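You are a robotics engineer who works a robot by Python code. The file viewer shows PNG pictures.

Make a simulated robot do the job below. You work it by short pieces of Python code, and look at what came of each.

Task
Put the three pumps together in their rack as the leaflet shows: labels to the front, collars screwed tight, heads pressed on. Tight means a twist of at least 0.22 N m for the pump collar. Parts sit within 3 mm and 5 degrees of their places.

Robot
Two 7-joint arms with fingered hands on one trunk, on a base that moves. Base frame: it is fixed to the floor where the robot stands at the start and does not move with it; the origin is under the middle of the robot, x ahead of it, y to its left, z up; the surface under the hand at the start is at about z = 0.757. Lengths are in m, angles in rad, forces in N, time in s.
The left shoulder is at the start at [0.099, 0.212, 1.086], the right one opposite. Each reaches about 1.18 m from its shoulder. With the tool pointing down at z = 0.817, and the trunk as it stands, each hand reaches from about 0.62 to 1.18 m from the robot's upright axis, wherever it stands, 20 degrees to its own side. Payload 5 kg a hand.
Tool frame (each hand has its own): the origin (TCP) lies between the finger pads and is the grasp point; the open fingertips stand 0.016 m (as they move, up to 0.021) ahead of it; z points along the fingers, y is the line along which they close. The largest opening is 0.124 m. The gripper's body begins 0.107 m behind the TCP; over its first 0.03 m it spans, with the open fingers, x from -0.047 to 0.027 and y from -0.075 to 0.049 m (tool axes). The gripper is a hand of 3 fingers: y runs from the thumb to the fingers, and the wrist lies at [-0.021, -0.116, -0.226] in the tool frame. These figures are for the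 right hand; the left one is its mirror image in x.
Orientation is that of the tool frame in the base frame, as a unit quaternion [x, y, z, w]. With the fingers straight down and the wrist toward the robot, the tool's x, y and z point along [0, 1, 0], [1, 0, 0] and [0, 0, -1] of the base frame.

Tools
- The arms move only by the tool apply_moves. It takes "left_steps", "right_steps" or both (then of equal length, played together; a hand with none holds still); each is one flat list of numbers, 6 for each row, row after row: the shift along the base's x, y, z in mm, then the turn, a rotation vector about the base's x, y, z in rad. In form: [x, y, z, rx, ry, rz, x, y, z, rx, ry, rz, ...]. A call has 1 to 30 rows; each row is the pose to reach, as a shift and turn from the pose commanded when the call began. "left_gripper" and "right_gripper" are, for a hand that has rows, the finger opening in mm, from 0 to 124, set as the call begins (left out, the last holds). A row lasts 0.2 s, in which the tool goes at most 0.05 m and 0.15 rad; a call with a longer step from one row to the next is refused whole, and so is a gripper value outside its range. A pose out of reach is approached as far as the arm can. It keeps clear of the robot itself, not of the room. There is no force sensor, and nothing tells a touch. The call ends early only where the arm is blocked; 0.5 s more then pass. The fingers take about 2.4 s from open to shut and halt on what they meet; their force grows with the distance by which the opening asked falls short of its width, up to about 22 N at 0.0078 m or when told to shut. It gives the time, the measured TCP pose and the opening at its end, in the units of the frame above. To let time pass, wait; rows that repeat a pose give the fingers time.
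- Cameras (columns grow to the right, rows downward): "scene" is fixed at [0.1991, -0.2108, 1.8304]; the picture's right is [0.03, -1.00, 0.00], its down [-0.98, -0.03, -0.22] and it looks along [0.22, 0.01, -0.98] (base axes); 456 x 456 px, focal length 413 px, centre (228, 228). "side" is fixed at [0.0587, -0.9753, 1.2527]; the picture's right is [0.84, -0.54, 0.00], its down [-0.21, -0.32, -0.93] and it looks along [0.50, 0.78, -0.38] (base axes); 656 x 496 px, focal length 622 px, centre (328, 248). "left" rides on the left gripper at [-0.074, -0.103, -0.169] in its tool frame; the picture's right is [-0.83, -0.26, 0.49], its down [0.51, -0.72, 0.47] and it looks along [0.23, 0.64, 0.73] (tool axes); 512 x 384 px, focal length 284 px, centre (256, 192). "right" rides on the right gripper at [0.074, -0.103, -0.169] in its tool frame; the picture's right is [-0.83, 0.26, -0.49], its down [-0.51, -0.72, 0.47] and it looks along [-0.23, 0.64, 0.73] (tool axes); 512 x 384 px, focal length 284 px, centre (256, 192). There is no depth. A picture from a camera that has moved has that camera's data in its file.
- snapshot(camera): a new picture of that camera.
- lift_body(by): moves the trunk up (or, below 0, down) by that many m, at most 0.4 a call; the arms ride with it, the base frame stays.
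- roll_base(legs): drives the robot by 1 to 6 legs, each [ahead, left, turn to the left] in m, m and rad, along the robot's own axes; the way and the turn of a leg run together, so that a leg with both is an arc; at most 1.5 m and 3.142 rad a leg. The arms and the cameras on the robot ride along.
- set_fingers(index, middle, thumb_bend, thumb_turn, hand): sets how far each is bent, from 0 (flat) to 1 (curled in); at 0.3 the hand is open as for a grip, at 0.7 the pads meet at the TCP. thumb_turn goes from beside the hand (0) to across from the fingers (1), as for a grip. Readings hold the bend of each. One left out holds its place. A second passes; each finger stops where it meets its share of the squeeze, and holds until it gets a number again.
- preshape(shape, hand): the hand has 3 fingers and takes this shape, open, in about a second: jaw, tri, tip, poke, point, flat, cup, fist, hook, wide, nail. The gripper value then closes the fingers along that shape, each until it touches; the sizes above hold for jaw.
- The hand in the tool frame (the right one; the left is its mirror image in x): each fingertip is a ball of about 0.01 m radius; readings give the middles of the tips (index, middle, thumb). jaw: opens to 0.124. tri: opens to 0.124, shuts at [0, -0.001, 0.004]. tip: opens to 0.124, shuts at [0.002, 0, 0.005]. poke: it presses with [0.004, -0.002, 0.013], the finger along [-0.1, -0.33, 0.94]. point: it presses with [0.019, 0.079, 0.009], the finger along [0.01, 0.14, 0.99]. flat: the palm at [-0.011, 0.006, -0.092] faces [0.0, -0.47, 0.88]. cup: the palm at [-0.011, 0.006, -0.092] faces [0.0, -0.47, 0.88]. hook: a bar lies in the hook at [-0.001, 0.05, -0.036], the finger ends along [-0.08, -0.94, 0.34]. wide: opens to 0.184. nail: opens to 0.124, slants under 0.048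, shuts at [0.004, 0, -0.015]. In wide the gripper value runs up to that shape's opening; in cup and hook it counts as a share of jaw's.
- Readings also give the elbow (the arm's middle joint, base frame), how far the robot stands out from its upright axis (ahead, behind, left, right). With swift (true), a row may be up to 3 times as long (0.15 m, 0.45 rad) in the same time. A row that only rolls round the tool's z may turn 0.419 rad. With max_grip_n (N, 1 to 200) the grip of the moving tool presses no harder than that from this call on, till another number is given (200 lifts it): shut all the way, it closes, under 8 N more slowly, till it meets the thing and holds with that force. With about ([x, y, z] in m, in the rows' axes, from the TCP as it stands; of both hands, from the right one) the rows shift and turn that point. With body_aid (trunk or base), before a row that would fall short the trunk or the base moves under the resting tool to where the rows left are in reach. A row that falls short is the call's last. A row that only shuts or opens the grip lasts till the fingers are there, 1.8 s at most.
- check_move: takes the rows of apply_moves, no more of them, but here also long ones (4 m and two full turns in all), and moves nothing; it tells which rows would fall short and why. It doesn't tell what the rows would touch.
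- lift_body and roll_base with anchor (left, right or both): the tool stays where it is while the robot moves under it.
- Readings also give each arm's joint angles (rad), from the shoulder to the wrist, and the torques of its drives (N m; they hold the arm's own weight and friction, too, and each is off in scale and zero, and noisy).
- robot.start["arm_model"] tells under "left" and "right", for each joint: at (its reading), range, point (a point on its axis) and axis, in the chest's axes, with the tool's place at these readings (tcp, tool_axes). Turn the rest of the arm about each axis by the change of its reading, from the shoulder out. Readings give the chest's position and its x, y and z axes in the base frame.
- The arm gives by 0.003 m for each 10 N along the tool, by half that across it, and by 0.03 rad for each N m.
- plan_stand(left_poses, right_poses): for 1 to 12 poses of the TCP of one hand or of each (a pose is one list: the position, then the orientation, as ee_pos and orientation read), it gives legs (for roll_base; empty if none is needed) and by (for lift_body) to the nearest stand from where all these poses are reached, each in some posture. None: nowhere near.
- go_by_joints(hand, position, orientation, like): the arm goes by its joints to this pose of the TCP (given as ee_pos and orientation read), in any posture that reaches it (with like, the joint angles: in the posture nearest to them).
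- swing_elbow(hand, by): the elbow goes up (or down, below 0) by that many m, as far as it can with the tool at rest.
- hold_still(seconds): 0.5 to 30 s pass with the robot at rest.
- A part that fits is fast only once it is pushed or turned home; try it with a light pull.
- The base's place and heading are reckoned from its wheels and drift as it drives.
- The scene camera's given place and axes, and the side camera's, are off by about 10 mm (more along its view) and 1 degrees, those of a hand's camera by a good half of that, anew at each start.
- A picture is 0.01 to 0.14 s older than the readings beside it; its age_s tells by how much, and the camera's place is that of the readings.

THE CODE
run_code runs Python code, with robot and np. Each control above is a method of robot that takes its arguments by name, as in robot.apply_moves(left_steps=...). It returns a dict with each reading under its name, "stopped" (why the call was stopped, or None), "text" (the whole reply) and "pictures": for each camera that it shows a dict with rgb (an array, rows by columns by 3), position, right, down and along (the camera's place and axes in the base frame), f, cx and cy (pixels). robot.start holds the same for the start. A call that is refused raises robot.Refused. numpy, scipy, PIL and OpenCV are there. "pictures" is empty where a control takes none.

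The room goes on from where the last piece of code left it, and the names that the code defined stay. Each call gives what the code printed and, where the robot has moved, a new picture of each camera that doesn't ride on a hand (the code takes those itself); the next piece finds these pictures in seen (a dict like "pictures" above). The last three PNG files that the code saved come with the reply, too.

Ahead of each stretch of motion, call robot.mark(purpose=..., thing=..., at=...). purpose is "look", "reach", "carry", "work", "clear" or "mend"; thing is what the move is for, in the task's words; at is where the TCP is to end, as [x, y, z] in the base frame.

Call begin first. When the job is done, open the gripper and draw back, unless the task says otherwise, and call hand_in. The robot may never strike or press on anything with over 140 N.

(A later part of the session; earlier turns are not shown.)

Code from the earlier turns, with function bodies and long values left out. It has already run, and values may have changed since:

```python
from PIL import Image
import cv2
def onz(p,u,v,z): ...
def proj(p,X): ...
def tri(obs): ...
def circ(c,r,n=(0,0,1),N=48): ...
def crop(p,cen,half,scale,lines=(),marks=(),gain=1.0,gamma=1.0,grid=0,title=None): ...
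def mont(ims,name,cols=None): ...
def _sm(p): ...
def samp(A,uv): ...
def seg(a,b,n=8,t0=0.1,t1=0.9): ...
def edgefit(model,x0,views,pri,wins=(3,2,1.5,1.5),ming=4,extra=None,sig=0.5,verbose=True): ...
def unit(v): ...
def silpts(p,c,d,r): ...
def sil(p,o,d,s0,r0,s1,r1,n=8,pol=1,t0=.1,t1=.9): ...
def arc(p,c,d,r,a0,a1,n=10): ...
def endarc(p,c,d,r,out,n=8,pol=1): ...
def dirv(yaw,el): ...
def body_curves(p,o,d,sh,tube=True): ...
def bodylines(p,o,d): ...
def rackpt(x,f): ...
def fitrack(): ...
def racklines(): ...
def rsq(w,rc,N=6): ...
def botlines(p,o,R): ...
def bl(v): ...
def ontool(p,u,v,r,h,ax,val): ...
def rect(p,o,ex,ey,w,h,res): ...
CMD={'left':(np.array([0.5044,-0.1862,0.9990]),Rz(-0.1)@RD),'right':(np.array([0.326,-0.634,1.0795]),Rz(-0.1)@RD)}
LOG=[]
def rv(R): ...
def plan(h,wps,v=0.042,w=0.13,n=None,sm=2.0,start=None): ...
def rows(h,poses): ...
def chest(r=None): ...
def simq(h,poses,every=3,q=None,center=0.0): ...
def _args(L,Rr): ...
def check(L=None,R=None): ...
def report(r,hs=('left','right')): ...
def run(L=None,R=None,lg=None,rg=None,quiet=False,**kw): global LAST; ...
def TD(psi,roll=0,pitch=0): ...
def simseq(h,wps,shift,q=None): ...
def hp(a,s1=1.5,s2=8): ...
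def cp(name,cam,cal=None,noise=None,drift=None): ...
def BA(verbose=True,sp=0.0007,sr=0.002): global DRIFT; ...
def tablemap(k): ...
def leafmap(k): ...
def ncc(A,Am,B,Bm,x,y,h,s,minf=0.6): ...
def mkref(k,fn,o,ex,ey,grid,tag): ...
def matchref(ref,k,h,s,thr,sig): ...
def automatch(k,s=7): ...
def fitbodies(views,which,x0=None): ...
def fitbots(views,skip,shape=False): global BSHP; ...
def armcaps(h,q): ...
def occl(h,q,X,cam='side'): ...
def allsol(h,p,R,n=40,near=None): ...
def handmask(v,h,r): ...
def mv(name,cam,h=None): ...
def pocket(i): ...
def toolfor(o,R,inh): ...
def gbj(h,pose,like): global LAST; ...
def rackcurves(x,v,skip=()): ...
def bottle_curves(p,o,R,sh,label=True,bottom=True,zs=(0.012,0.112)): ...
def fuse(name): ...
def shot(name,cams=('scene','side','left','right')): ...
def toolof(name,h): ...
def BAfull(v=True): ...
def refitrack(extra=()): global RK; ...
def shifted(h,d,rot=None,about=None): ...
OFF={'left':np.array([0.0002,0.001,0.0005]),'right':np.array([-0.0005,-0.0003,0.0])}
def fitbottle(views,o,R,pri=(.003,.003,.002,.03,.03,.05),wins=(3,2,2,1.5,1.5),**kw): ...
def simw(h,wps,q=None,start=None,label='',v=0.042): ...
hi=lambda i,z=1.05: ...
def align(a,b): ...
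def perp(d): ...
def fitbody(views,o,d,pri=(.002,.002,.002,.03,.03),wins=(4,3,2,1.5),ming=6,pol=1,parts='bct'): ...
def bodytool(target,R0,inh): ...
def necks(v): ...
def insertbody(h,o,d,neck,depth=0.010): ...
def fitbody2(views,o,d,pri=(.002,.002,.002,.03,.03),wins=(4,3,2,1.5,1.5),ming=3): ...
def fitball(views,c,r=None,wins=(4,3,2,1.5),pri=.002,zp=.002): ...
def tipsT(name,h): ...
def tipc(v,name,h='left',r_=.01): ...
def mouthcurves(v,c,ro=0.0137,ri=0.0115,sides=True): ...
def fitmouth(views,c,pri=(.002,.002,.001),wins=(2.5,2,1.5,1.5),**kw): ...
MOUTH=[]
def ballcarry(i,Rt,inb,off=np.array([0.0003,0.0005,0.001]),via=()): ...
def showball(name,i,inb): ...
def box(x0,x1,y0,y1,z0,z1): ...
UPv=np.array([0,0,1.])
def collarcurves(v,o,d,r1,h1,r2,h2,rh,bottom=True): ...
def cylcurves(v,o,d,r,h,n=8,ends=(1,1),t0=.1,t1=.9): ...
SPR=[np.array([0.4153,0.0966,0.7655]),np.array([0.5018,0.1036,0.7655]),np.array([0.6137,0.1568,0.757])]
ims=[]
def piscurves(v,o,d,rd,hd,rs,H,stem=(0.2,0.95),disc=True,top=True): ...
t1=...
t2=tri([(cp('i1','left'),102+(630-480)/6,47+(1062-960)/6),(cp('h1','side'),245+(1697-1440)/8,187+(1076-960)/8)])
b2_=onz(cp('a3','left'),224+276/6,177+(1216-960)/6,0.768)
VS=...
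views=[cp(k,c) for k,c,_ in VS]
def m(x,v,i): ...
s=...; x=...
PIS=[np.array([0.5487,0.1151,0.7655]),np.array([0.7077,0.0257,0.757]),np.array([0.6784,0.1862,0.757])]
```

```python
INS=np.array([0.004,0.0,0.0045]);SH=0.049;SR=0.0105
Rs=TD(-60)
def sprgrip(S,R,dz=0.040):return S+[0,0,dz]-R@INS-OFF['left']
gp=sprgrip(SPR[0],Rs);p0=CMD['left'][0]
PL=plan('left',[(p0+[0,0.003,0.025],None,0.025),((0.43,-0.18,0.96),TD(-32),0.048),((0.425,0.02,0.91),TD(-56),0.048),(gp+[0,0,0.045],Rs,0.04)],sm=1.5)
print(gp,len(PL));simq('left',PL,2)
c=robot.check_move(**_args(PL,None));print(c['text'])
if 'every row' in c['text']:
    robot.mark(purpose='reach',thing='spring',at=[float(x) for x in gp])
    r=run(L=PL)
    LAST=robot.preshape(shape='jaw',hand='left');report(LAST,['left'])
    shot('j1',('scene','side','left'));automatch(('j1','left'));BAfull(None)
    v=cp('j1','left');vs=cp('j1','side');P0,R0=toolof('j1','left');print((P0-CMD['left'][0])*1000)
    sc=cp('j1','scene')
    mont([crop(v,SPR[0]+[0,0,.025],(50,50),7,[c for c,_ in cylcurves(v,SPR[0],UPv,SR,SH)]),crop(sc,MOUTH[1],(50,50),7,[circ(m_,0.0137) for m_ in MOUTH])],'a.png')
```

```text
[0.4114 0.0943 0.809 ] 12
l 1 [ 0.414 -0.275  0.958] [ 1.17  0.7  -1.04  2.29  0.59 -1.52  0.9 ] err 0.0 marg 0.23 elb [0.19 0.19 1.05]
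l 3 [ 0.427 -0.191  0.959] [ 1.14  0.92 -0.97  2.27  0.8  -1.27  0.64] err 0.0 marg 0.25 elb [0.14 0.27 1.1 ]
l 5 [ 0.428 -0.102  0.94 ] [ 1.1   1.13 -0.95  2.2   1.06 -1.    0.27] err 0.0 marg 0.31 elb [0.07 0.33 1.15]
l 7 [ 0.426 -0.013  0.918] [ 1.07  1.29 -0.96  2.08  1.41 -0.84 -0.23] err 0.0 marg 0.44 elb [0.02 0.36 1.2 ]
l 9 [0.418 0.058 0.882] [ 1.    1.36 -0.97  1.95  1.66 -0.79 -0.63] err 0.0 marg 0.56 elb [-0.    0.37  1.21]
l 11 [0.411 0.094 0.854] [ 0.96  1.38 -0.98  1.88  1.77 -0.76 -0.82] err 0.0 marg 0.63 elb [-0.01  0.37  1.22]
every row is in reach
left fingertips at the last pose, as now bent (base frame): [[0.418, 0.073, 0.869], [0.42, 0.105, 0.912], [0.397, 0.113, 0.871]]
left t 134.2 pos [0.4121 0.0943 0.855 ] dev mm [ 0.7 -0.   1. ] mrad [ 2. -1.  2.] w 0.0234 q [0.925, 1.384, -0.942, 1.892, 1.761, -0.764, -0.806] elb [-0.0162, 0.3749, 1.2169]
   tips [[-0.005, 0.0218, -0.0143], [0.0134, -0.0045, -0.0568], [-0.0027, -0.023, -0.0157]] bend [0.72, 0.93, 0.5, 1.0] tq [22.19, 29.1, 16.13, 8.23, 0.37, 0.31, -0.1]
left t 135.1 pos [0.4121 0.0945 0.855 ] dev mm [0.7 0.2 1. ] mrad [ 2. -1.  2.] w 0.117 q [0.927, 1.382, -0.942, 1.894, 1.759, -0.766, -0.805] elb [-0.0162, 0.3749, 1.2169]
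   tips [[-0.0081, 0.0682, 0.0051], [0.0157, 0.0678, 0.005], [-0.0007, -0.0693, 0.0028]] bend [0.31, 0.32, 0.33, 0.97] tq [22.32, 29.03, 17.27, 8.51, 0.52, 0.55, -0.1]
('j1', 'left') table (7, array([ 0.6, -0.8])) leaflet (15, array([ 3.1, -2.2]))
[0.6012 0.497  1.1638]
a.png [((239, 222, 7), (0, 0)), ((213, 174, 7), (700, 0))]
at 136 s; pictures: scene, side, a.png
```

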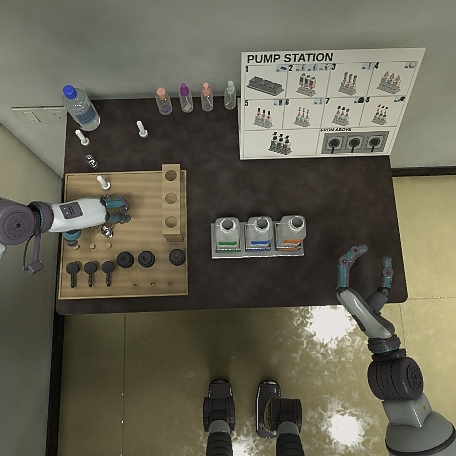

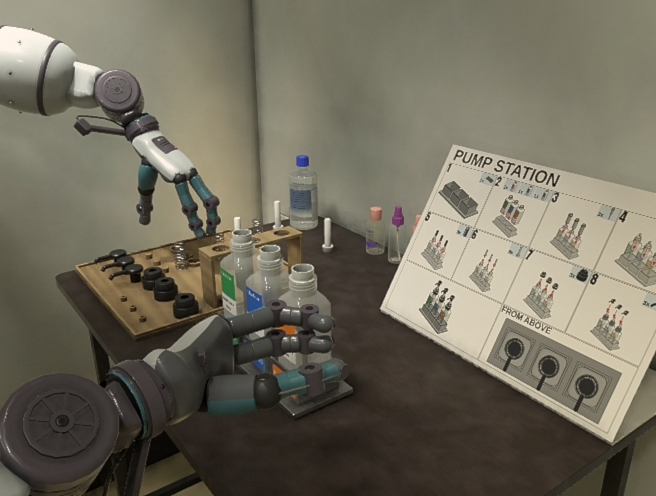

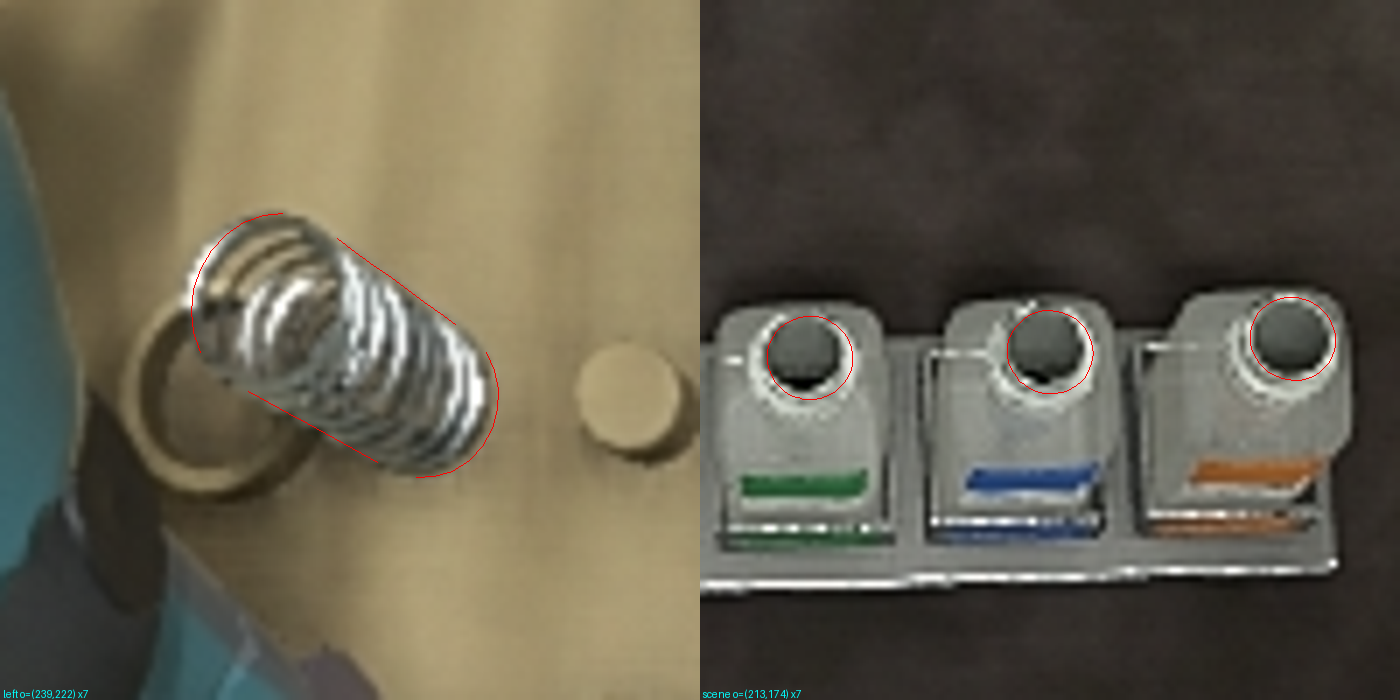

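```python
sc0=cp('f5','scene');sc1=cp('h1','scene');sc=cp('j1','scene');vs=cp('j1','side')
ims=[crop(s_,m_,(10,10),20,gamma=.7,title=s_['name']) for s_ in(cp('g1','scene'),sc1,sc) for m_ in MOUTH]
mont(ims,'a.png',3)
out=[]
for i,k in enumerate(('g6','i6','h4')):
    x,T=fitmouth([sc,vs],MOUTH[i]);
    x2,T=fitmouth([sc,vs,cp(k,'left')],x)
    out+=[crop(v_,x2,(20,20) if v_['cam']!='left' else(30,30),9 if v_['cam']!='left' else 6,[circ(x2,.0137),circ(x2,.0115)]) for v_ in(sc,vs,cp(k,'left'))]
    MOUTH[i]=x2
mont(out,'b.png',3)
```

```text
a.png [((219, 215, 20), (0, 0)), ((253, 214, 20), (400, 0)), ((288, 212, 20), (800, 0)), ((219, 215, 20), (0, 400)), ((253, 214, 20), (400, 400)), ((288, 212, 20), (800, 400)), ((219, 215, 20), (0, 800)), ((253, 214, 20), (400, 800)), ((288, 212, 20), (800, 800))]
fit [(21, 24, 0.42), (44, 44, 0.17)]
[ 0.4056 -0.2177  0.9399] +- [0.27 0.47 0.25]
fit [(23, 24, 0.75), (43, 44, 0.2), (25, 44, 0.37)]
[ 0.4064 -0.2165  0.9395] +- [0.13 0.13 0.15]
fit [(20, 24, 0.48), (42, 44, 0.18)]
[ 0.4097 -0.2952  0.94  ] +- [0.27 0.42 0.24]
fit [(19, 24, 0.57), (42, 44, 0.19), (25, 44, 0.33)]
[ 0.4106 -0.2939  0.9395] +- [0.16 0.13 0.17]
fit [(23, 24, 0.59), (42, 44, 0.23)]
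[ 0.4143 -0.3731  0.9396] +- [0.27 0.38 0.24]
fit [(23, 24, 0.58), (42, 44, 0.26), (28, 44, 0.42)]
[ 0.4148 -0.3724  0.9393] +- [0.12 0.12 0.13]
b.png [((208, 205, 9), (0, 0)), ((222, 212, 9), (360, 0)), ((229, 218, 6), (720, 0)), ((243, 204, 9), (0, 360)), ((250, 229, 9), (360, 360)), ((231, 213, 6), (720, 360)), ((278, 202, 9), (0, 720)), ((283, 248, 9), (360, 720)), ((231, 216, 6), (720, 720))]
at 136 s; pictures: a.png, b.png
```

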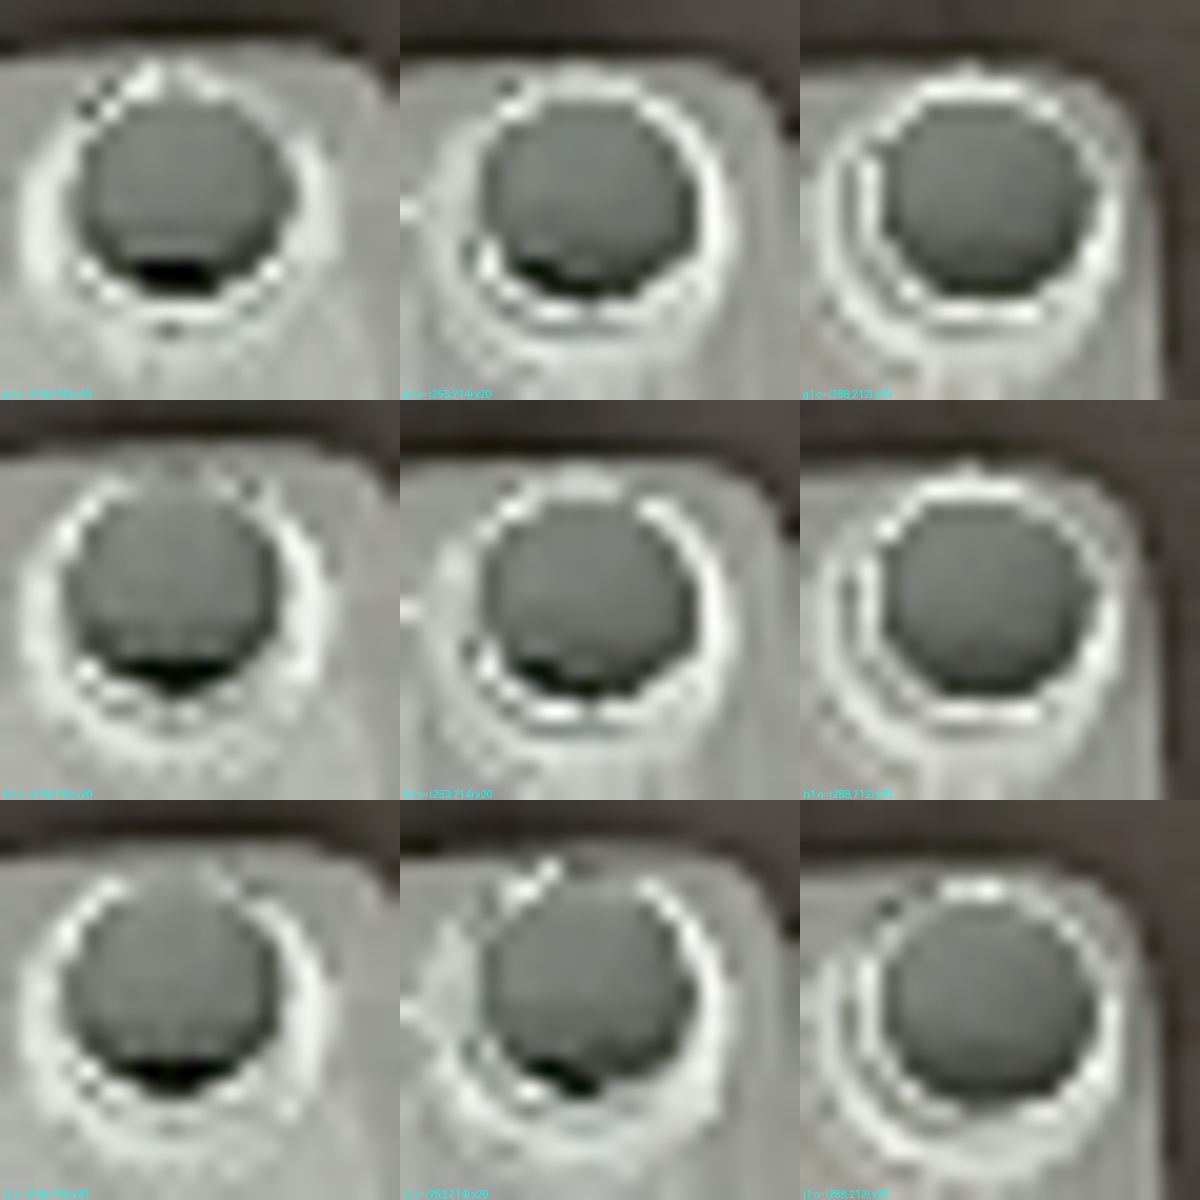

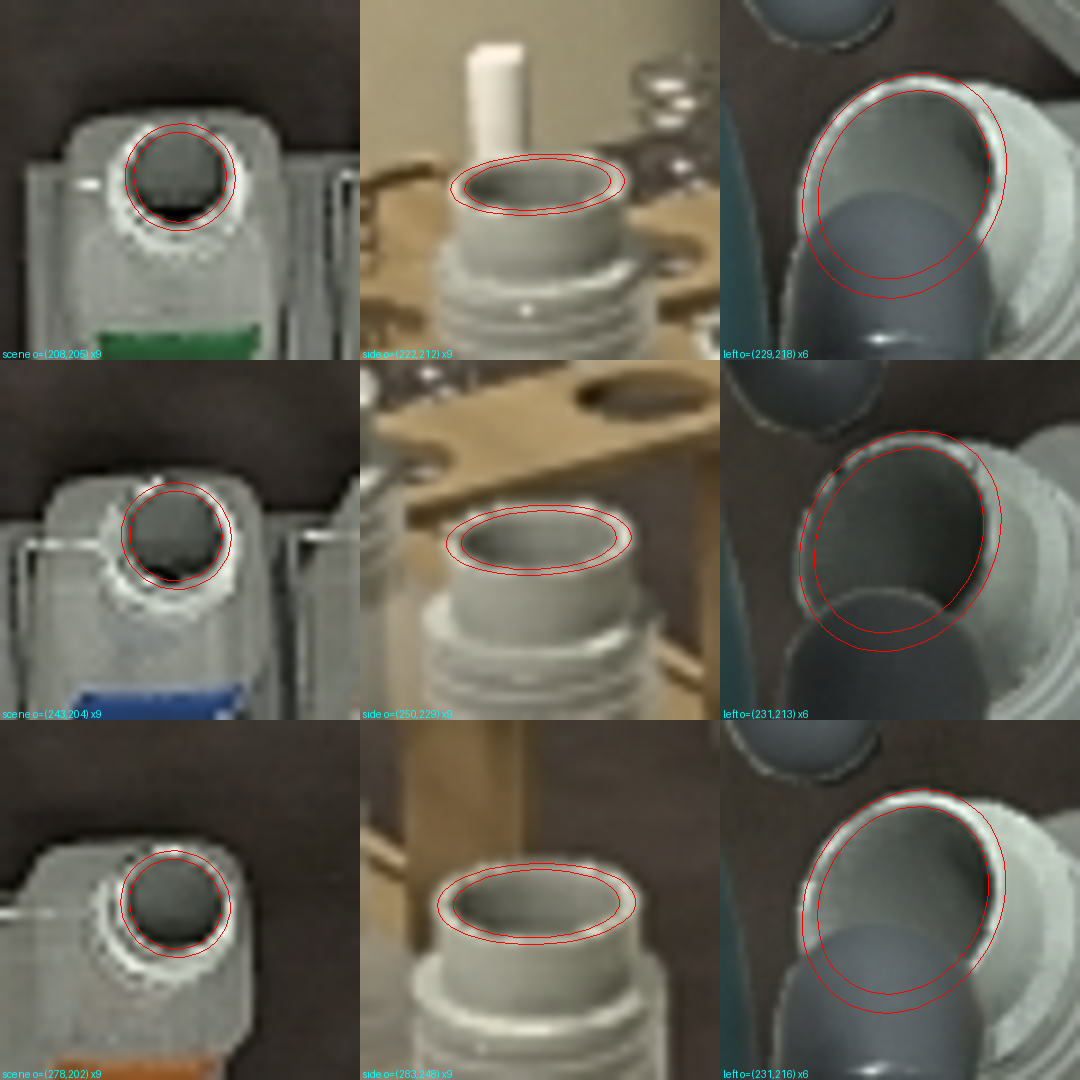

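```python
gp=CMD['left'][0]+(SPR[0]+[0,0,0.040]-R0@INS-P0);print(gp)
PL=plan('left',[(gp,Rs,0.01)],sm=2,n=7)
r=run(L=PL,lg=34)
r=run(L=[CMD['left']]*4,lg=0,max_grip_n=5)
shot('j2',('scene','side','left'));automatch(('j2','left'));BAfull(None)
v=cp('j2','left');vs=cp('j2','side');P0,R0=toolof('j2','left');print((P0-CMD['left'][0])*1000)
mont([crop(v,SPR[0]+[0,0,.025],(50,50),7,[c for c,_ in cylcurves(v,SPR[0],UPv,SR,SH)]),crop(vs,SPR[0]+[0,0,.025],(35,35),10,[c for c,_ in cylcurves(vs,SPR[0],UPv,SR,SH)],gamma=.7)],'a.png')
```

```text
[0.4112 0.0941 0.8088]
left t 140.2 pos [0.4109 0.0941 0.81  ] dev mm [-0.3  0.   1.2] mrad [ 2. -1.  2.] w 0.0383 q [0.881, 1.337, -0.958, 1.84, 1.74, -0.723, -0.846] elb [-0.0095, 0.3661, 1.1939]
   tips [[-0.0071, 0.0268, 0.0047], [0.0157, 0.0276, 0.0048], [0.0005, -0.0295, 0.0036]] bend [0.59, 0.58, 0.58, 1.0] tq [22.25, 29.5, 15.57, 9.2, 0.36, 0.46, -0.05]
left t 142.0 pos [0.411  0.0941 0.8104] dev mm [-0.2  0.   1.6] mrad [ 2. -1.  2.] w 0.0091 q [0.881, 1.337, -0.958, 1.841, 1.74, -0.723, -0.846] elb [-0.0066, 0.3683, 1.1932]
   tips [[-0.009, 0.0121, 0.005], [0.0157, 0.0152, 0.0057], [-0.0006, -0.0185, 0.0037]] bend [0.69, 0.66, 0.67, 1.0] tq [21.8, 28.95, 15.44, 9.36, 0.44, 0.37, -0.05]
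('j2', 'left') table (2, array([ 0.4, -0.7])) leaflet (8, array([ 2.7, -2.7]))
[0.5109 0.3884 0.8482]
a.png [((215, 208, 7), (0, 0)), ((145, 221, 10), (700, 0))]
at 142 s; pictures: scene, side, a.png
```

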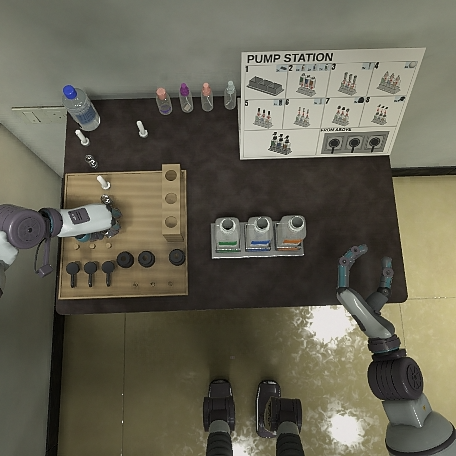

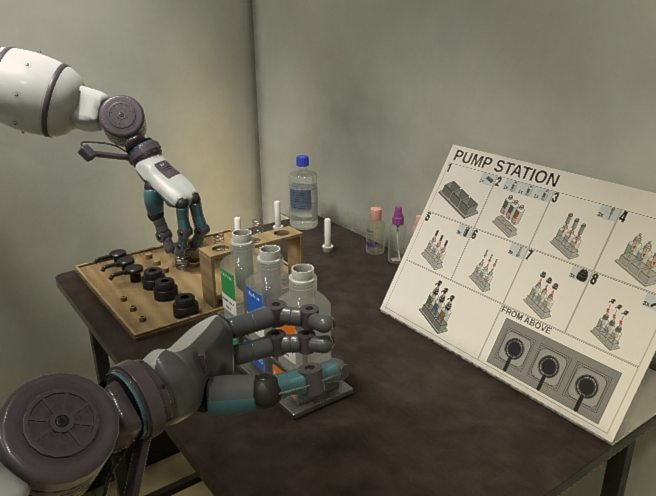

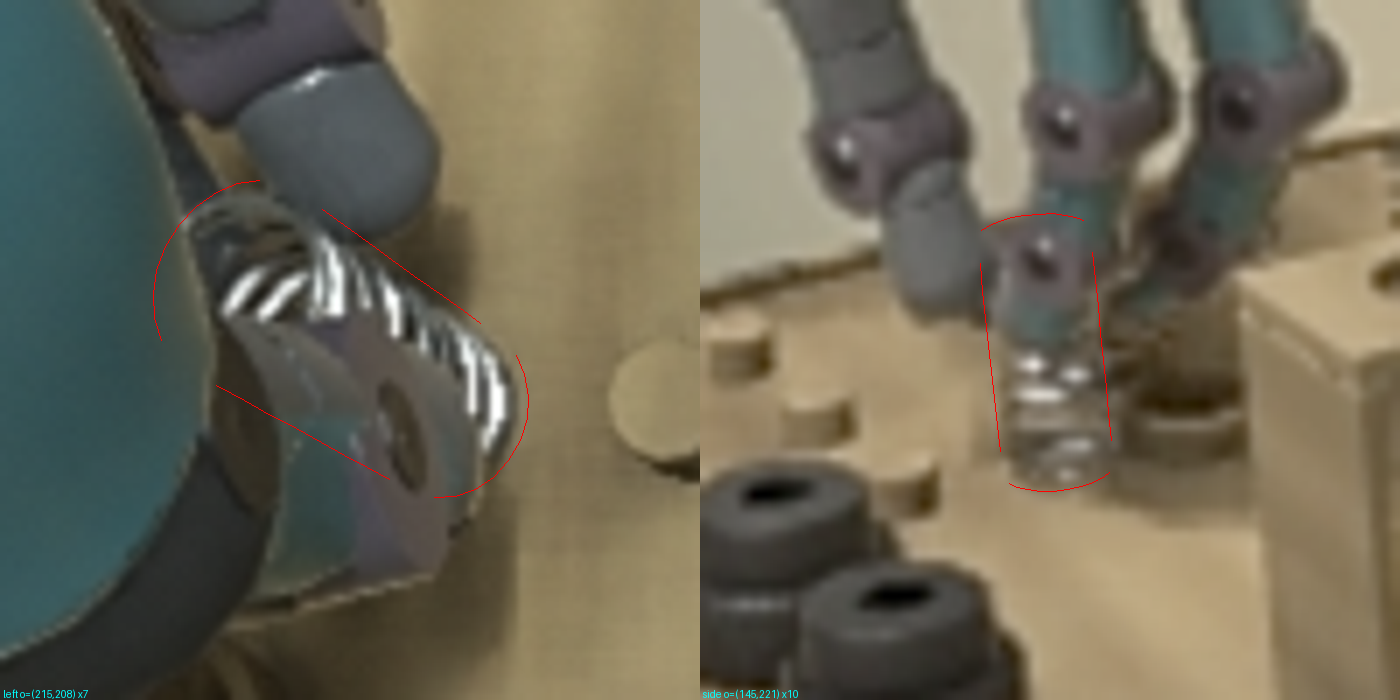

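```python
def overmouth(i,R,inbot,gap=0.007):return MOUTH[i]+[0,0,gap]-R@inbot-OFF['left']
inbot=np.array([0.004,-0.0015,0.0445]);p0=CMD['left'][0]
tp=overmouth(0,Rs,inbot)
PL=plan('left',[(p0+[0,0,0.025],None,0.015),((0.43,0.03,0.93),Rs,0.045),((0.42,-0.11,1.005),Rs,0.045),(tp+[0,0.005,0.014],Rs,0.04),(tp,Rs,0.012)],sm=1.5)
print(tp,len(PL));simq('left',PL,3)
c=robot.check_move(**_args(PL,None));print(c['text'])
if 'every row' in c['text']:
    robot.mark(purpose='carry',thing='spring',at=[float(x) for x in tp-[0,0,0.032]])
    r=run(L=PL)
    shot('j3',('scene','side','left','right'));automatch(('j3','left'));BAfull(None)
    v=cp('j3','left');vs=cp('j3','side');vr=cp('j3','right');P0,R0=toolof('j3','left');print((P0-CMD['left'][0])*1000)
    o=P0+R0@inbot;d=-R0[:,2]
    mont([crop(w,o+[0,0,.012],hf,s_,[c for c,_ in cylcurves(w,o,d,SR,SH)]+[(circ(MOUTH[0],.0137),(0,255,255))],gamma=.8) for w,hf,s_ in((v,(50,50),8),(vs,(33,33),12))],'a.png')
    Image.fromarray(vr['rgb']).save('b.png')
```

```text
[ 0.4033 -0.2201  0.99  ] 14
l 2 [0.415 0.083 0.85 ] [ 0.93  1.35 -0.94  1.89  1.73 -0.77 -0.78] err 0.0 marg 0.63 elb [-0.01  0.37  1.21]
l 5 [0.428 0.005 0.943] [ 1.07  1.29 -0.9   2.03  1.59 -0.93 -0.48] err 0.0 marg 0.48 elb [0.02 0.36 1.2 ]
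l 8 [ 0.42  -0.107  1.   ] [ 1.2   1.13 -0.91  2.17  1.41 -1.08 -0.15] err 0.0 marg 0.35 elb [0.09 0.33 1.17]
l 11 [ 0.404 -0.21   1.001] [ 1.25  0.94 -0.97  2.23  1.22 -1.17  0.1 ] err 0.0 marg 0.28 elb [0.15 0.28 1.13]
l 13 [ 0.403 -0.22   0.99 ] [ 1.24  0.92 -0.99  2.23  1.19 -1.17  0.11] err 0.0 marg 0.29 elb [0.16 0.27 1.12]
every row is in reach
left fingertips at the last pose, as now bent (base frame): [[0.401, -0.234, 0.986], [0.424, -0.224, 0.985], [0.393, -0.204, 0.987]]
left t 145.2 pos [ 0.4038 -0.219   0.9914] dev mm [0.5 1.1 1.4] mrad [ 1. -2.  5.] w 0.0089 q [1.251, 0.927, -0.997, 2.234, 1.185, -1.162, 0.12] elb [0.1583, 0.2735, 1.1243]
   tips [[-0.009, 0.0121, 0.005], [0.0157, 0.0152, 0.0057], [-0.0006, -0.0185, 0.0037]] bend [0.69, 0.66, 0.67, 1.0] tq [29.93, 11.69, 16.04, 10.3, -0.42, 0.98, -0.04]
('j3', 'left') table (23, array([ 0.4, -2.3])) leaflet (12, array([ 0.9, -3.9]))
[0.3771 1.3143 1.2181]
a.png [((223, 214, 8), (0, 0)), ((208, 187, 12), (800, 0))]
at 145 s; pictures: scene, side, a.png, b.png
```

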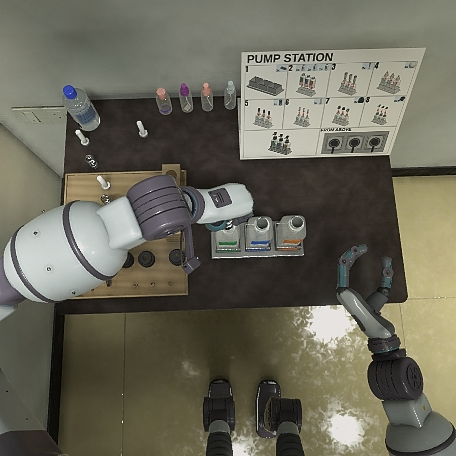

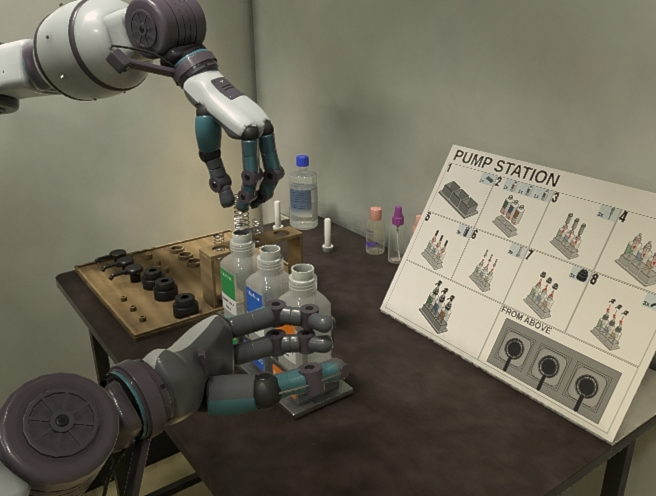

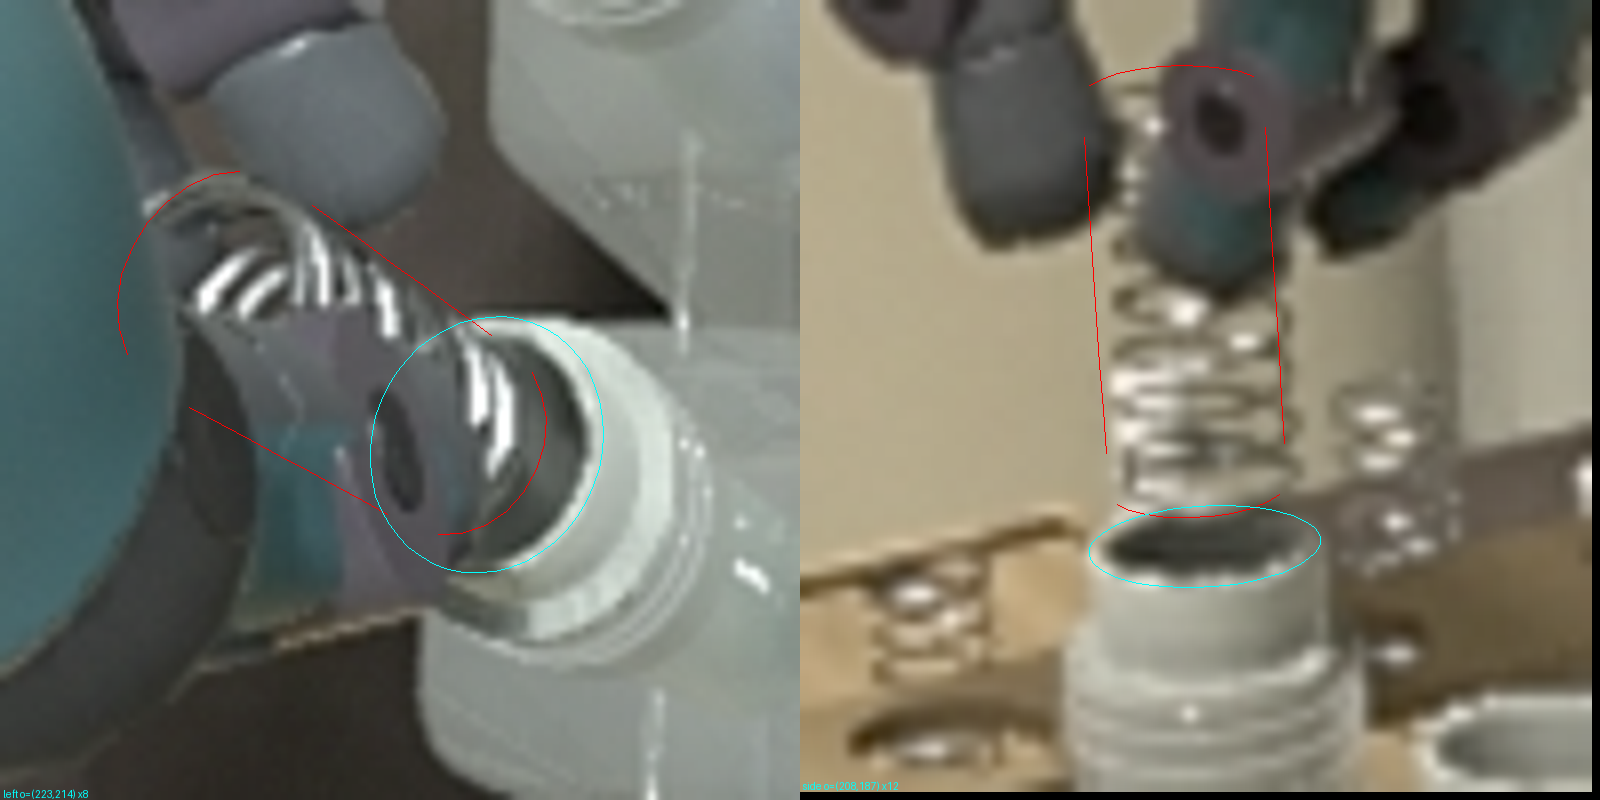

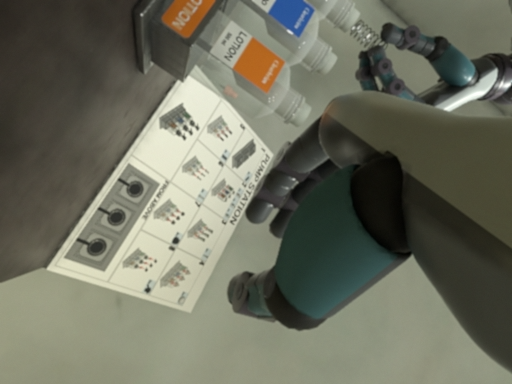

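```python
x,T=fitmouth([vs,v],MOUTH[0]);Mx=x
mont([crop(v,(268,258),(36,32),12,gamma=.6,grid=10),crop(vs,o+[0,0,.012],(24,32),12,gamma=1,grid=10),crop(vr,o+[0,0,.012],(24,32),12,gamma=1,grid=10)],'a.png')
```

```text
fit [(38, 44, 0.33), (30, 44, 0.39)]
[ 0.4062 -0.2164  0.9395] +- [0.14 0.15 0.19]
a.png [((232, 226, 12), (0, 0)), ((217, 188, 12), (864, 0)), ((339, 1, 12), (1728, 0))]
at 145 s; pictures: none, as the robot has not moved
```

View a.png

```text
The path a.png is not an absolute path, it should start with `/`. Maybe you meant /a.png?
```

```python
mont([crop(v,(268,258),(36,32),12,gamma=.6,grid=10),crop(vs,o+[0,0,.012],(24,32),12,gamma=1,grid=10)],'c.png')
import os;print(os.getcwd())
```

```text
c.png [((232, 226, 12), (0, 0)), ((217, 188, 12), (864, 0))]
/workdir/runs/start0
at 145 s; pictures: c.png
```

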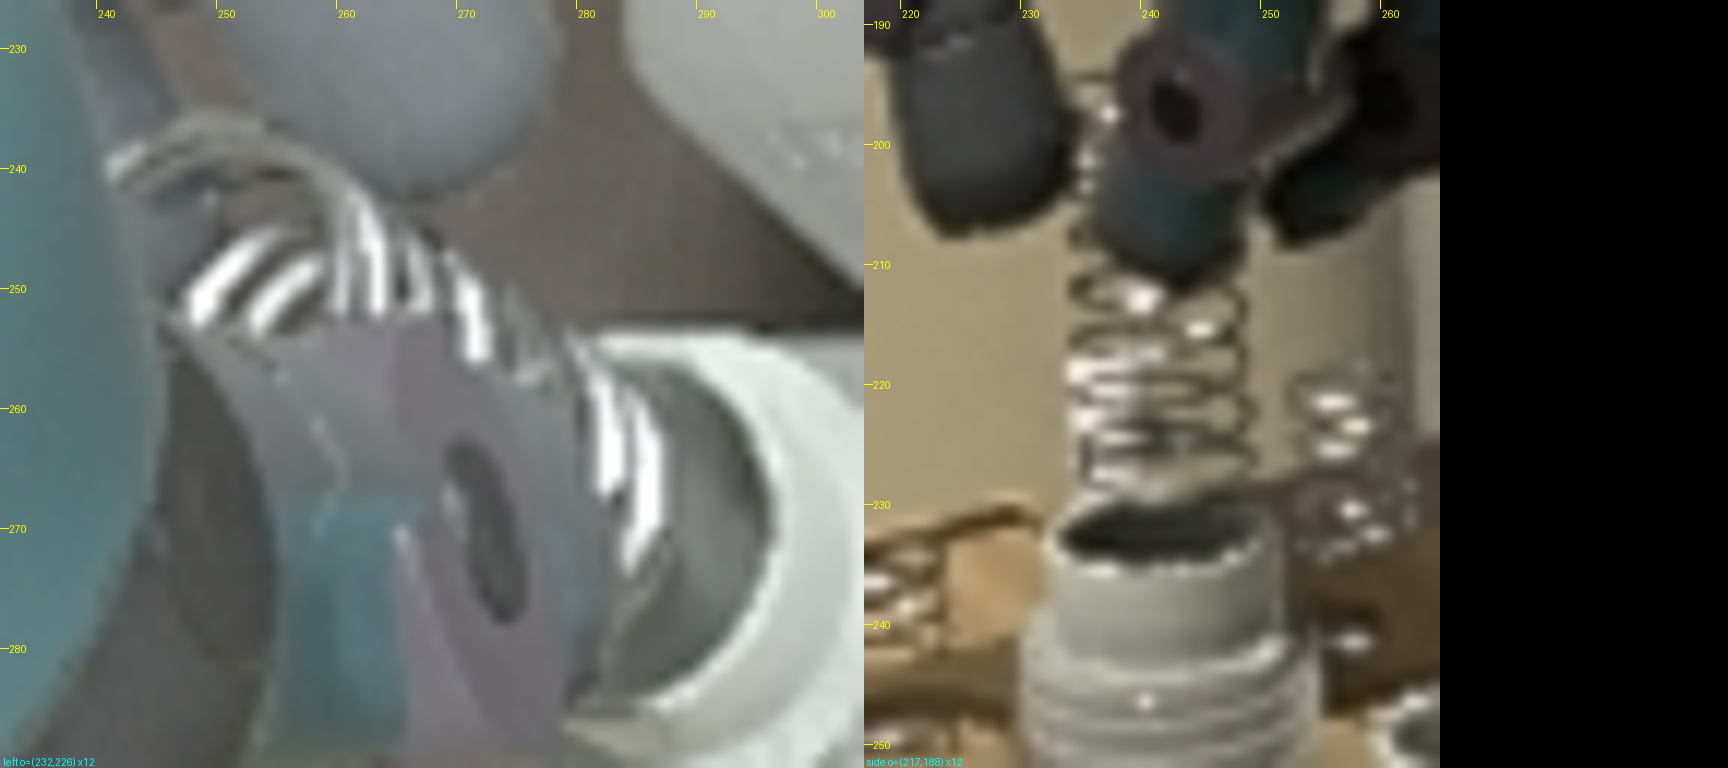

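```python
from scipy.optimize import least_squares
def hulld(v,rings,pts):
    uv=np.vstack([proj(v,circ(c,r,n,64)) for c,r,n in rings]).astype(np.float32);H=cv2.convexHull(uv)[:,0].astype(float)
    A=H;B=np.roll(H,-1,0);t=B-A;n=np.c_[t[:,1],-t[:,0]];n/=np.linalg.norm(n,axis=1)[:,None]+1e-12
    n*=np.sign(((A-H.mean(0))*n).sum(1))[:,None]
    return ((np.asarray(pts)[:,None]-A[None])*n[None]).sum(-1).max(1)
def hullfit(obs,o,d,r,h,pri=(.002,.002,.0015,.05,.05,.0002),sig=.4):
    a,b=perp(d);pri=np.array(pri)
    def un(y):
        x=y*pri;return o+x[:3],unit(d+a*x[3]+b*x[4]),r+x[5]
    def f(y):
        O,D,rr=un(y);return np.concatenate([hulld(v,[(O,rr,D),(O+D*h,rr,D)],p)/sig for v,p in obs]+[y])
    s=least_squares(f,np.zeros(6)+1e-3,loss='soft_l1',diff_step=None,x_scale=1,jac=lambda y:np.array([(f(y+.03*e)-f(y-.03*e))/.06 for e in np.eye(6)]).T)
    print('res',np.round(s.fun[:-6]*sig,1),'sd',np.round(np.sqrt(np.diag(np.linalg.inv(s.jac.T@s.jac)))*pri*1000,1));return un(s.x)
def px(o_,s_,pts,dx=0,dy=0):return np.array(o_)+(np.array(pts,float)-[dx,dy])/s_
pl=px((232,226),12,[(110,155),(160,122),(215,108),(270,120),(358,186),(408,222),(452,252),(512,290),(570,332),(600,352),(640,392),(668,450),(680,520)])
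ps=px((217,188),12,[(1068,240),(1068,292),(1068,338),(1068,372),(1070,418),(1078,465),(1250,300),(1252,340),(1257,408),(1262,455),(1100,73)],864)
O,D,rr=hullfit([(v,pl),(vs,ps)],o,d,SR,SH);print(O,D,rr,'rel mouth',(O-Mx)*1000,'in tool',R0.T@(O-P0),R0.T@D)
mont([crop(w,o+[0,0,.012],hf,s_,[c for c,_ in cylcurves(w,O,D,rr,SH)]+[(circ(Mx,.0137),(0,255,255))],gamma=.8) for w,hf,s_ in((v,(50,50),8),(vs,(33,33),12))],'a.png')
```

```text
res [-0.1  0.   0.1  0.1 -0.2 -0.2 -0.1  0.3  0.3  0.4 -0.3 -0.8 -0.1 -0.2  0.1  0.3  0.5  0.5  0.1 -0.1 -0.1  0.1  0.3 -1.4] sd [ 0.3  0.3  0.5  9.8 12.   0.2]
[ 0.4085 -0.2152  0.9468] [ 0.0059 -0.006   1.    ] 0.01060235603027711 rel mouth [2.3214 1.1248 7.3598] in tool [ 0.0059 -0.0006  0.0445] [ 0.0031  0.0087 -1.    ]
a.png [((223, 214, 8), (0, 0)), ((208, 187, 12), (800, 0))]
at 145 s; pictures: a.png
```

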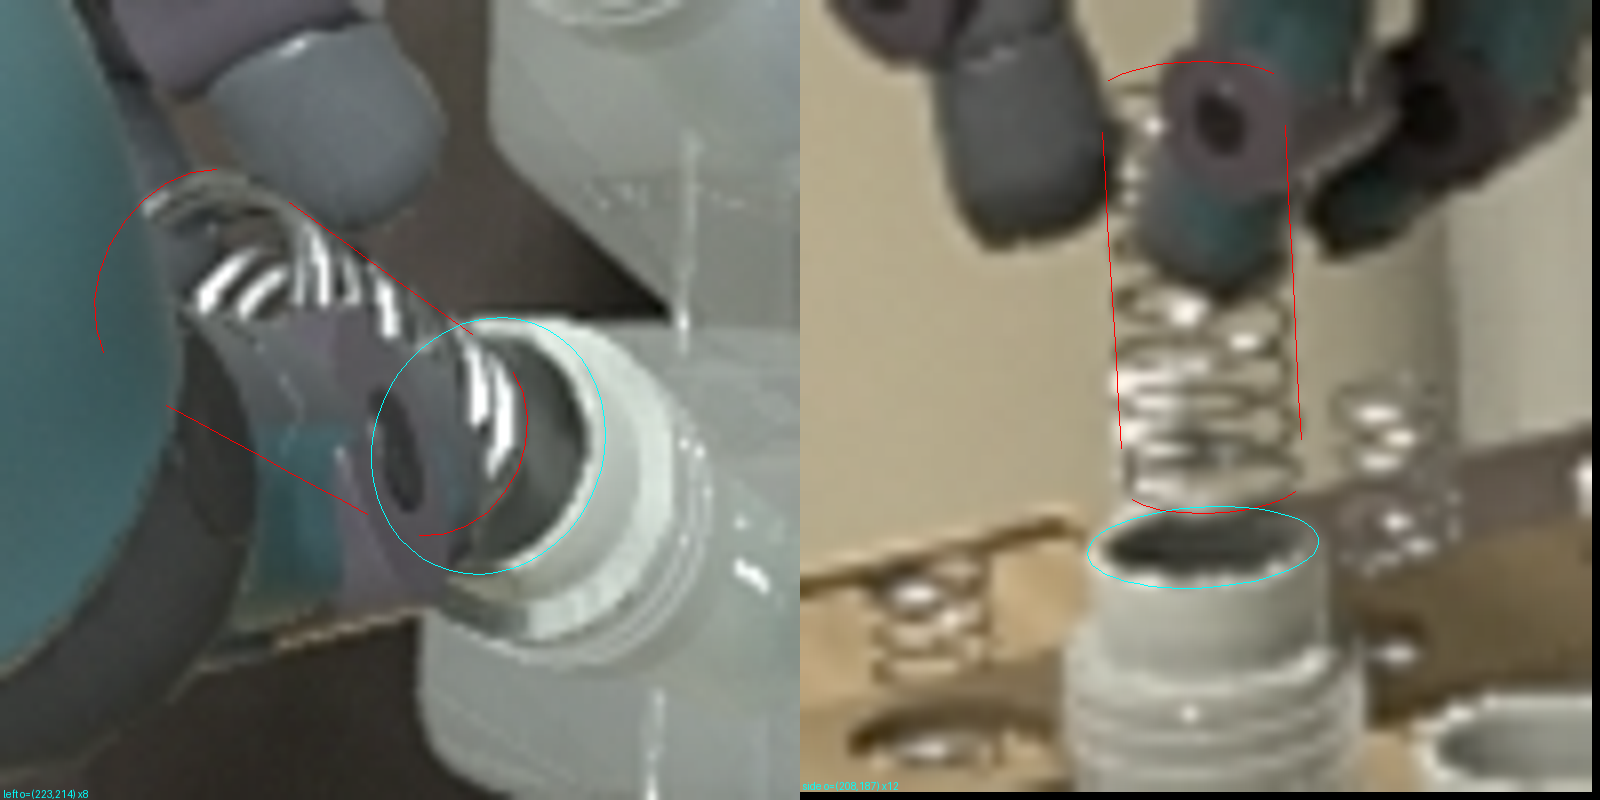

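```python
p0=CMD['left'][0];c_=np.array([-0.0018,-0.0013,0])
PL=plan('left',[(p0+c_+[0,0,-0.003],None,0.003),(p0+c_+[0,0,-0.012],None,0.005),(p0+c_+[0,0,-0.026],None,0.008)],sm=1)
print(len(PL));r=run(L=PL)
shot('j4',('scene','side','left'));automatch(('j4','left'));BAfull(None)
inO,inD=R0.T@(O-P0),R0.T@D
v=cp('j4','left');vs=cp('j4','side');P0,R0=toolof('j4','left');print((P0-CMD['left'][0])*1000)
O=P0+R0@inO;D=R0@inD
mont([crop(w,MOUTH[0]+[0,0,.01],hf,s_,[c for c,_ in cylcurves(w,O,D,rr,SH)]+[(circ(Mx,.0137),(0,255,255))],gamma=.8) for w,hf,s_ in((v,(50,50),8),(vs,(33,33),12))],'a.png')
```

```text
6
left t 146.8 pos [ 0.4021 -0.2211  0.9645] dev mm [0.6 0.3 0.5] mrad [ 1. -2.  5.] w 0.0089 q [1.227, 0.929, -1.031, 2.225, 1.145, -1.122, 0.115] elb [0.1544, 0.2728, 1.1163]
   tips [[-0.009, 0.0121, 0.005], [0.0157, 0.0152, 0.0057], [-0.0006, -0.0185, 0.0037]] bend [0.69, 0.66, 0.67, 1.0] tq [29.79, 11.23, 15.58, 9.88, -0.33, 0.97, -0.07]
('j4', 'left') table (25, array([-0.6, -1.2])) leaflet (16, array([ 0.5, -2.6]))
[0.5724 0.3643 0.5997]
a.png [((211, 209, 8), (0, 0)), ((208, 193, 12), (800, 0))]
at 147 s; pictures: scene, side, a.png
```

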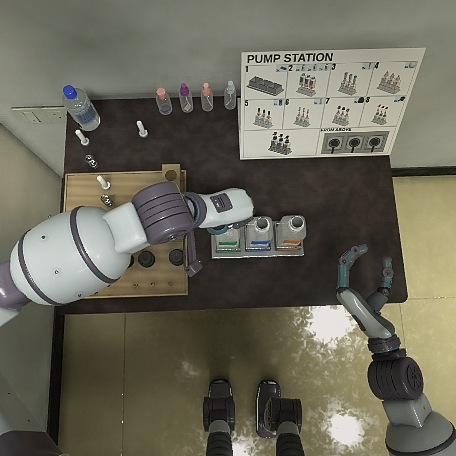

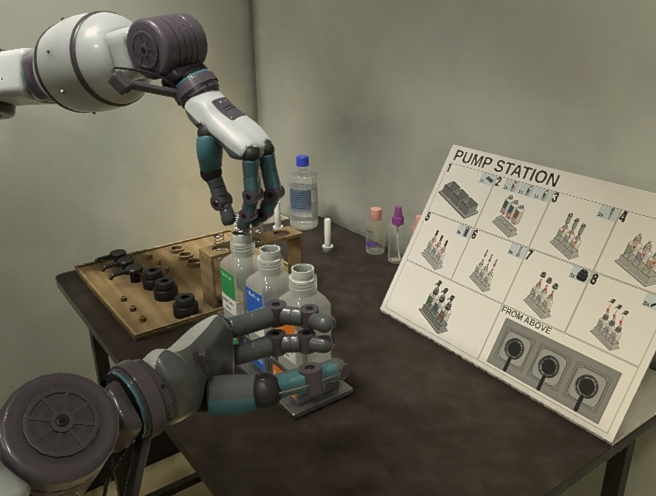

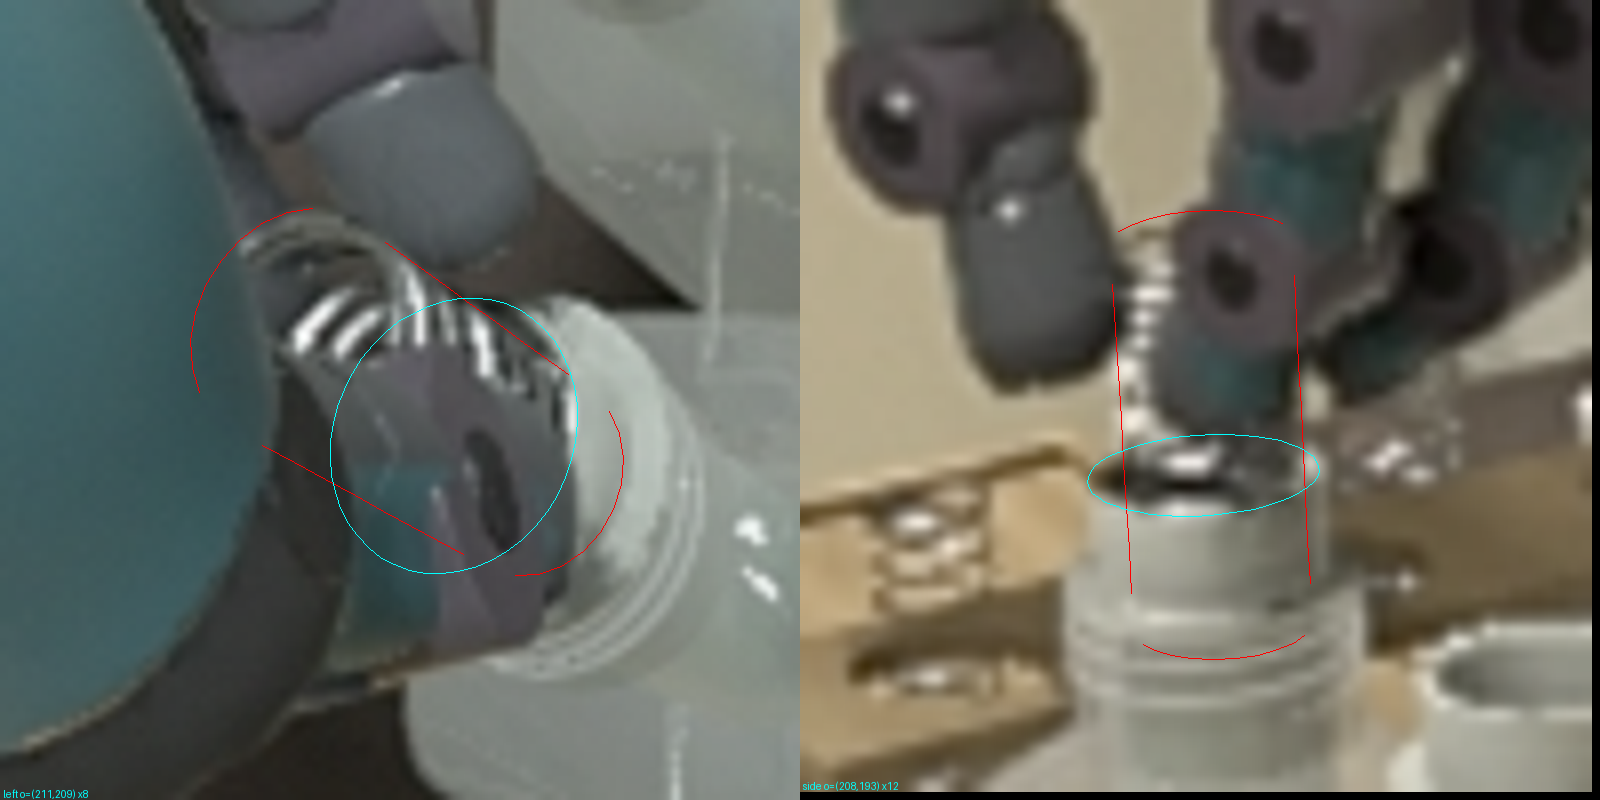

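```python
robot.mark(purpose='clear',thing='spring',at=[float(x) for x in CMD['left'][0]])
r=run(L=[CMD['left']]*2,lg=38)
shot('j5',('scene','side','left'));automatch(('j5','left'));BAfull(None)
v=cp('j5','left');vs=cp('j5','side');P0,R0=toolof('j5','left');print((P0-CMD['left'][0])*1000)
mont([crop(w,MOUTH[0]+[0,0,.01],hf,s_,[(circ(Mx,.0137),(0,255,255))],gamma=.8) for w,hf,s_ in((v,(50,50),8),(vs,(33,33),12))],'a.png')
```

```text
left t 148.4 pos [ 0.4021 -0.221   0.9647] dev mm [0.6 0.4 0.7] mrad [ 1. -2.  5.] w 0.0386 q [1.227, 0.929, -1.03, 2.225, 1.145, -1.122, 0.115] elb [0.1544, 0.2728, 1.1163]
   tips [[-0.0096, 0.0293, 0.0059], [0.0159, 0.0275, 0.0052], [0.0001, -0.0298, 0.0028]] bend [0.58, 0.58, 0.57, 1.0] tq [30.88, 11.97, 14.72, 10.76, -0.39, 0.91, -0.08]
('j5', 'left') table (23, array([-0.6, -1.1])) leaflet (15, array([ 0.6, -2.8]))
[0.6514 0.3761 0.7816]
a.png [((211, 209, 8), (0, 0)), ((208, 193, 12), (800, 0))]
at 148 s; pictures: scene, side, a.png
```

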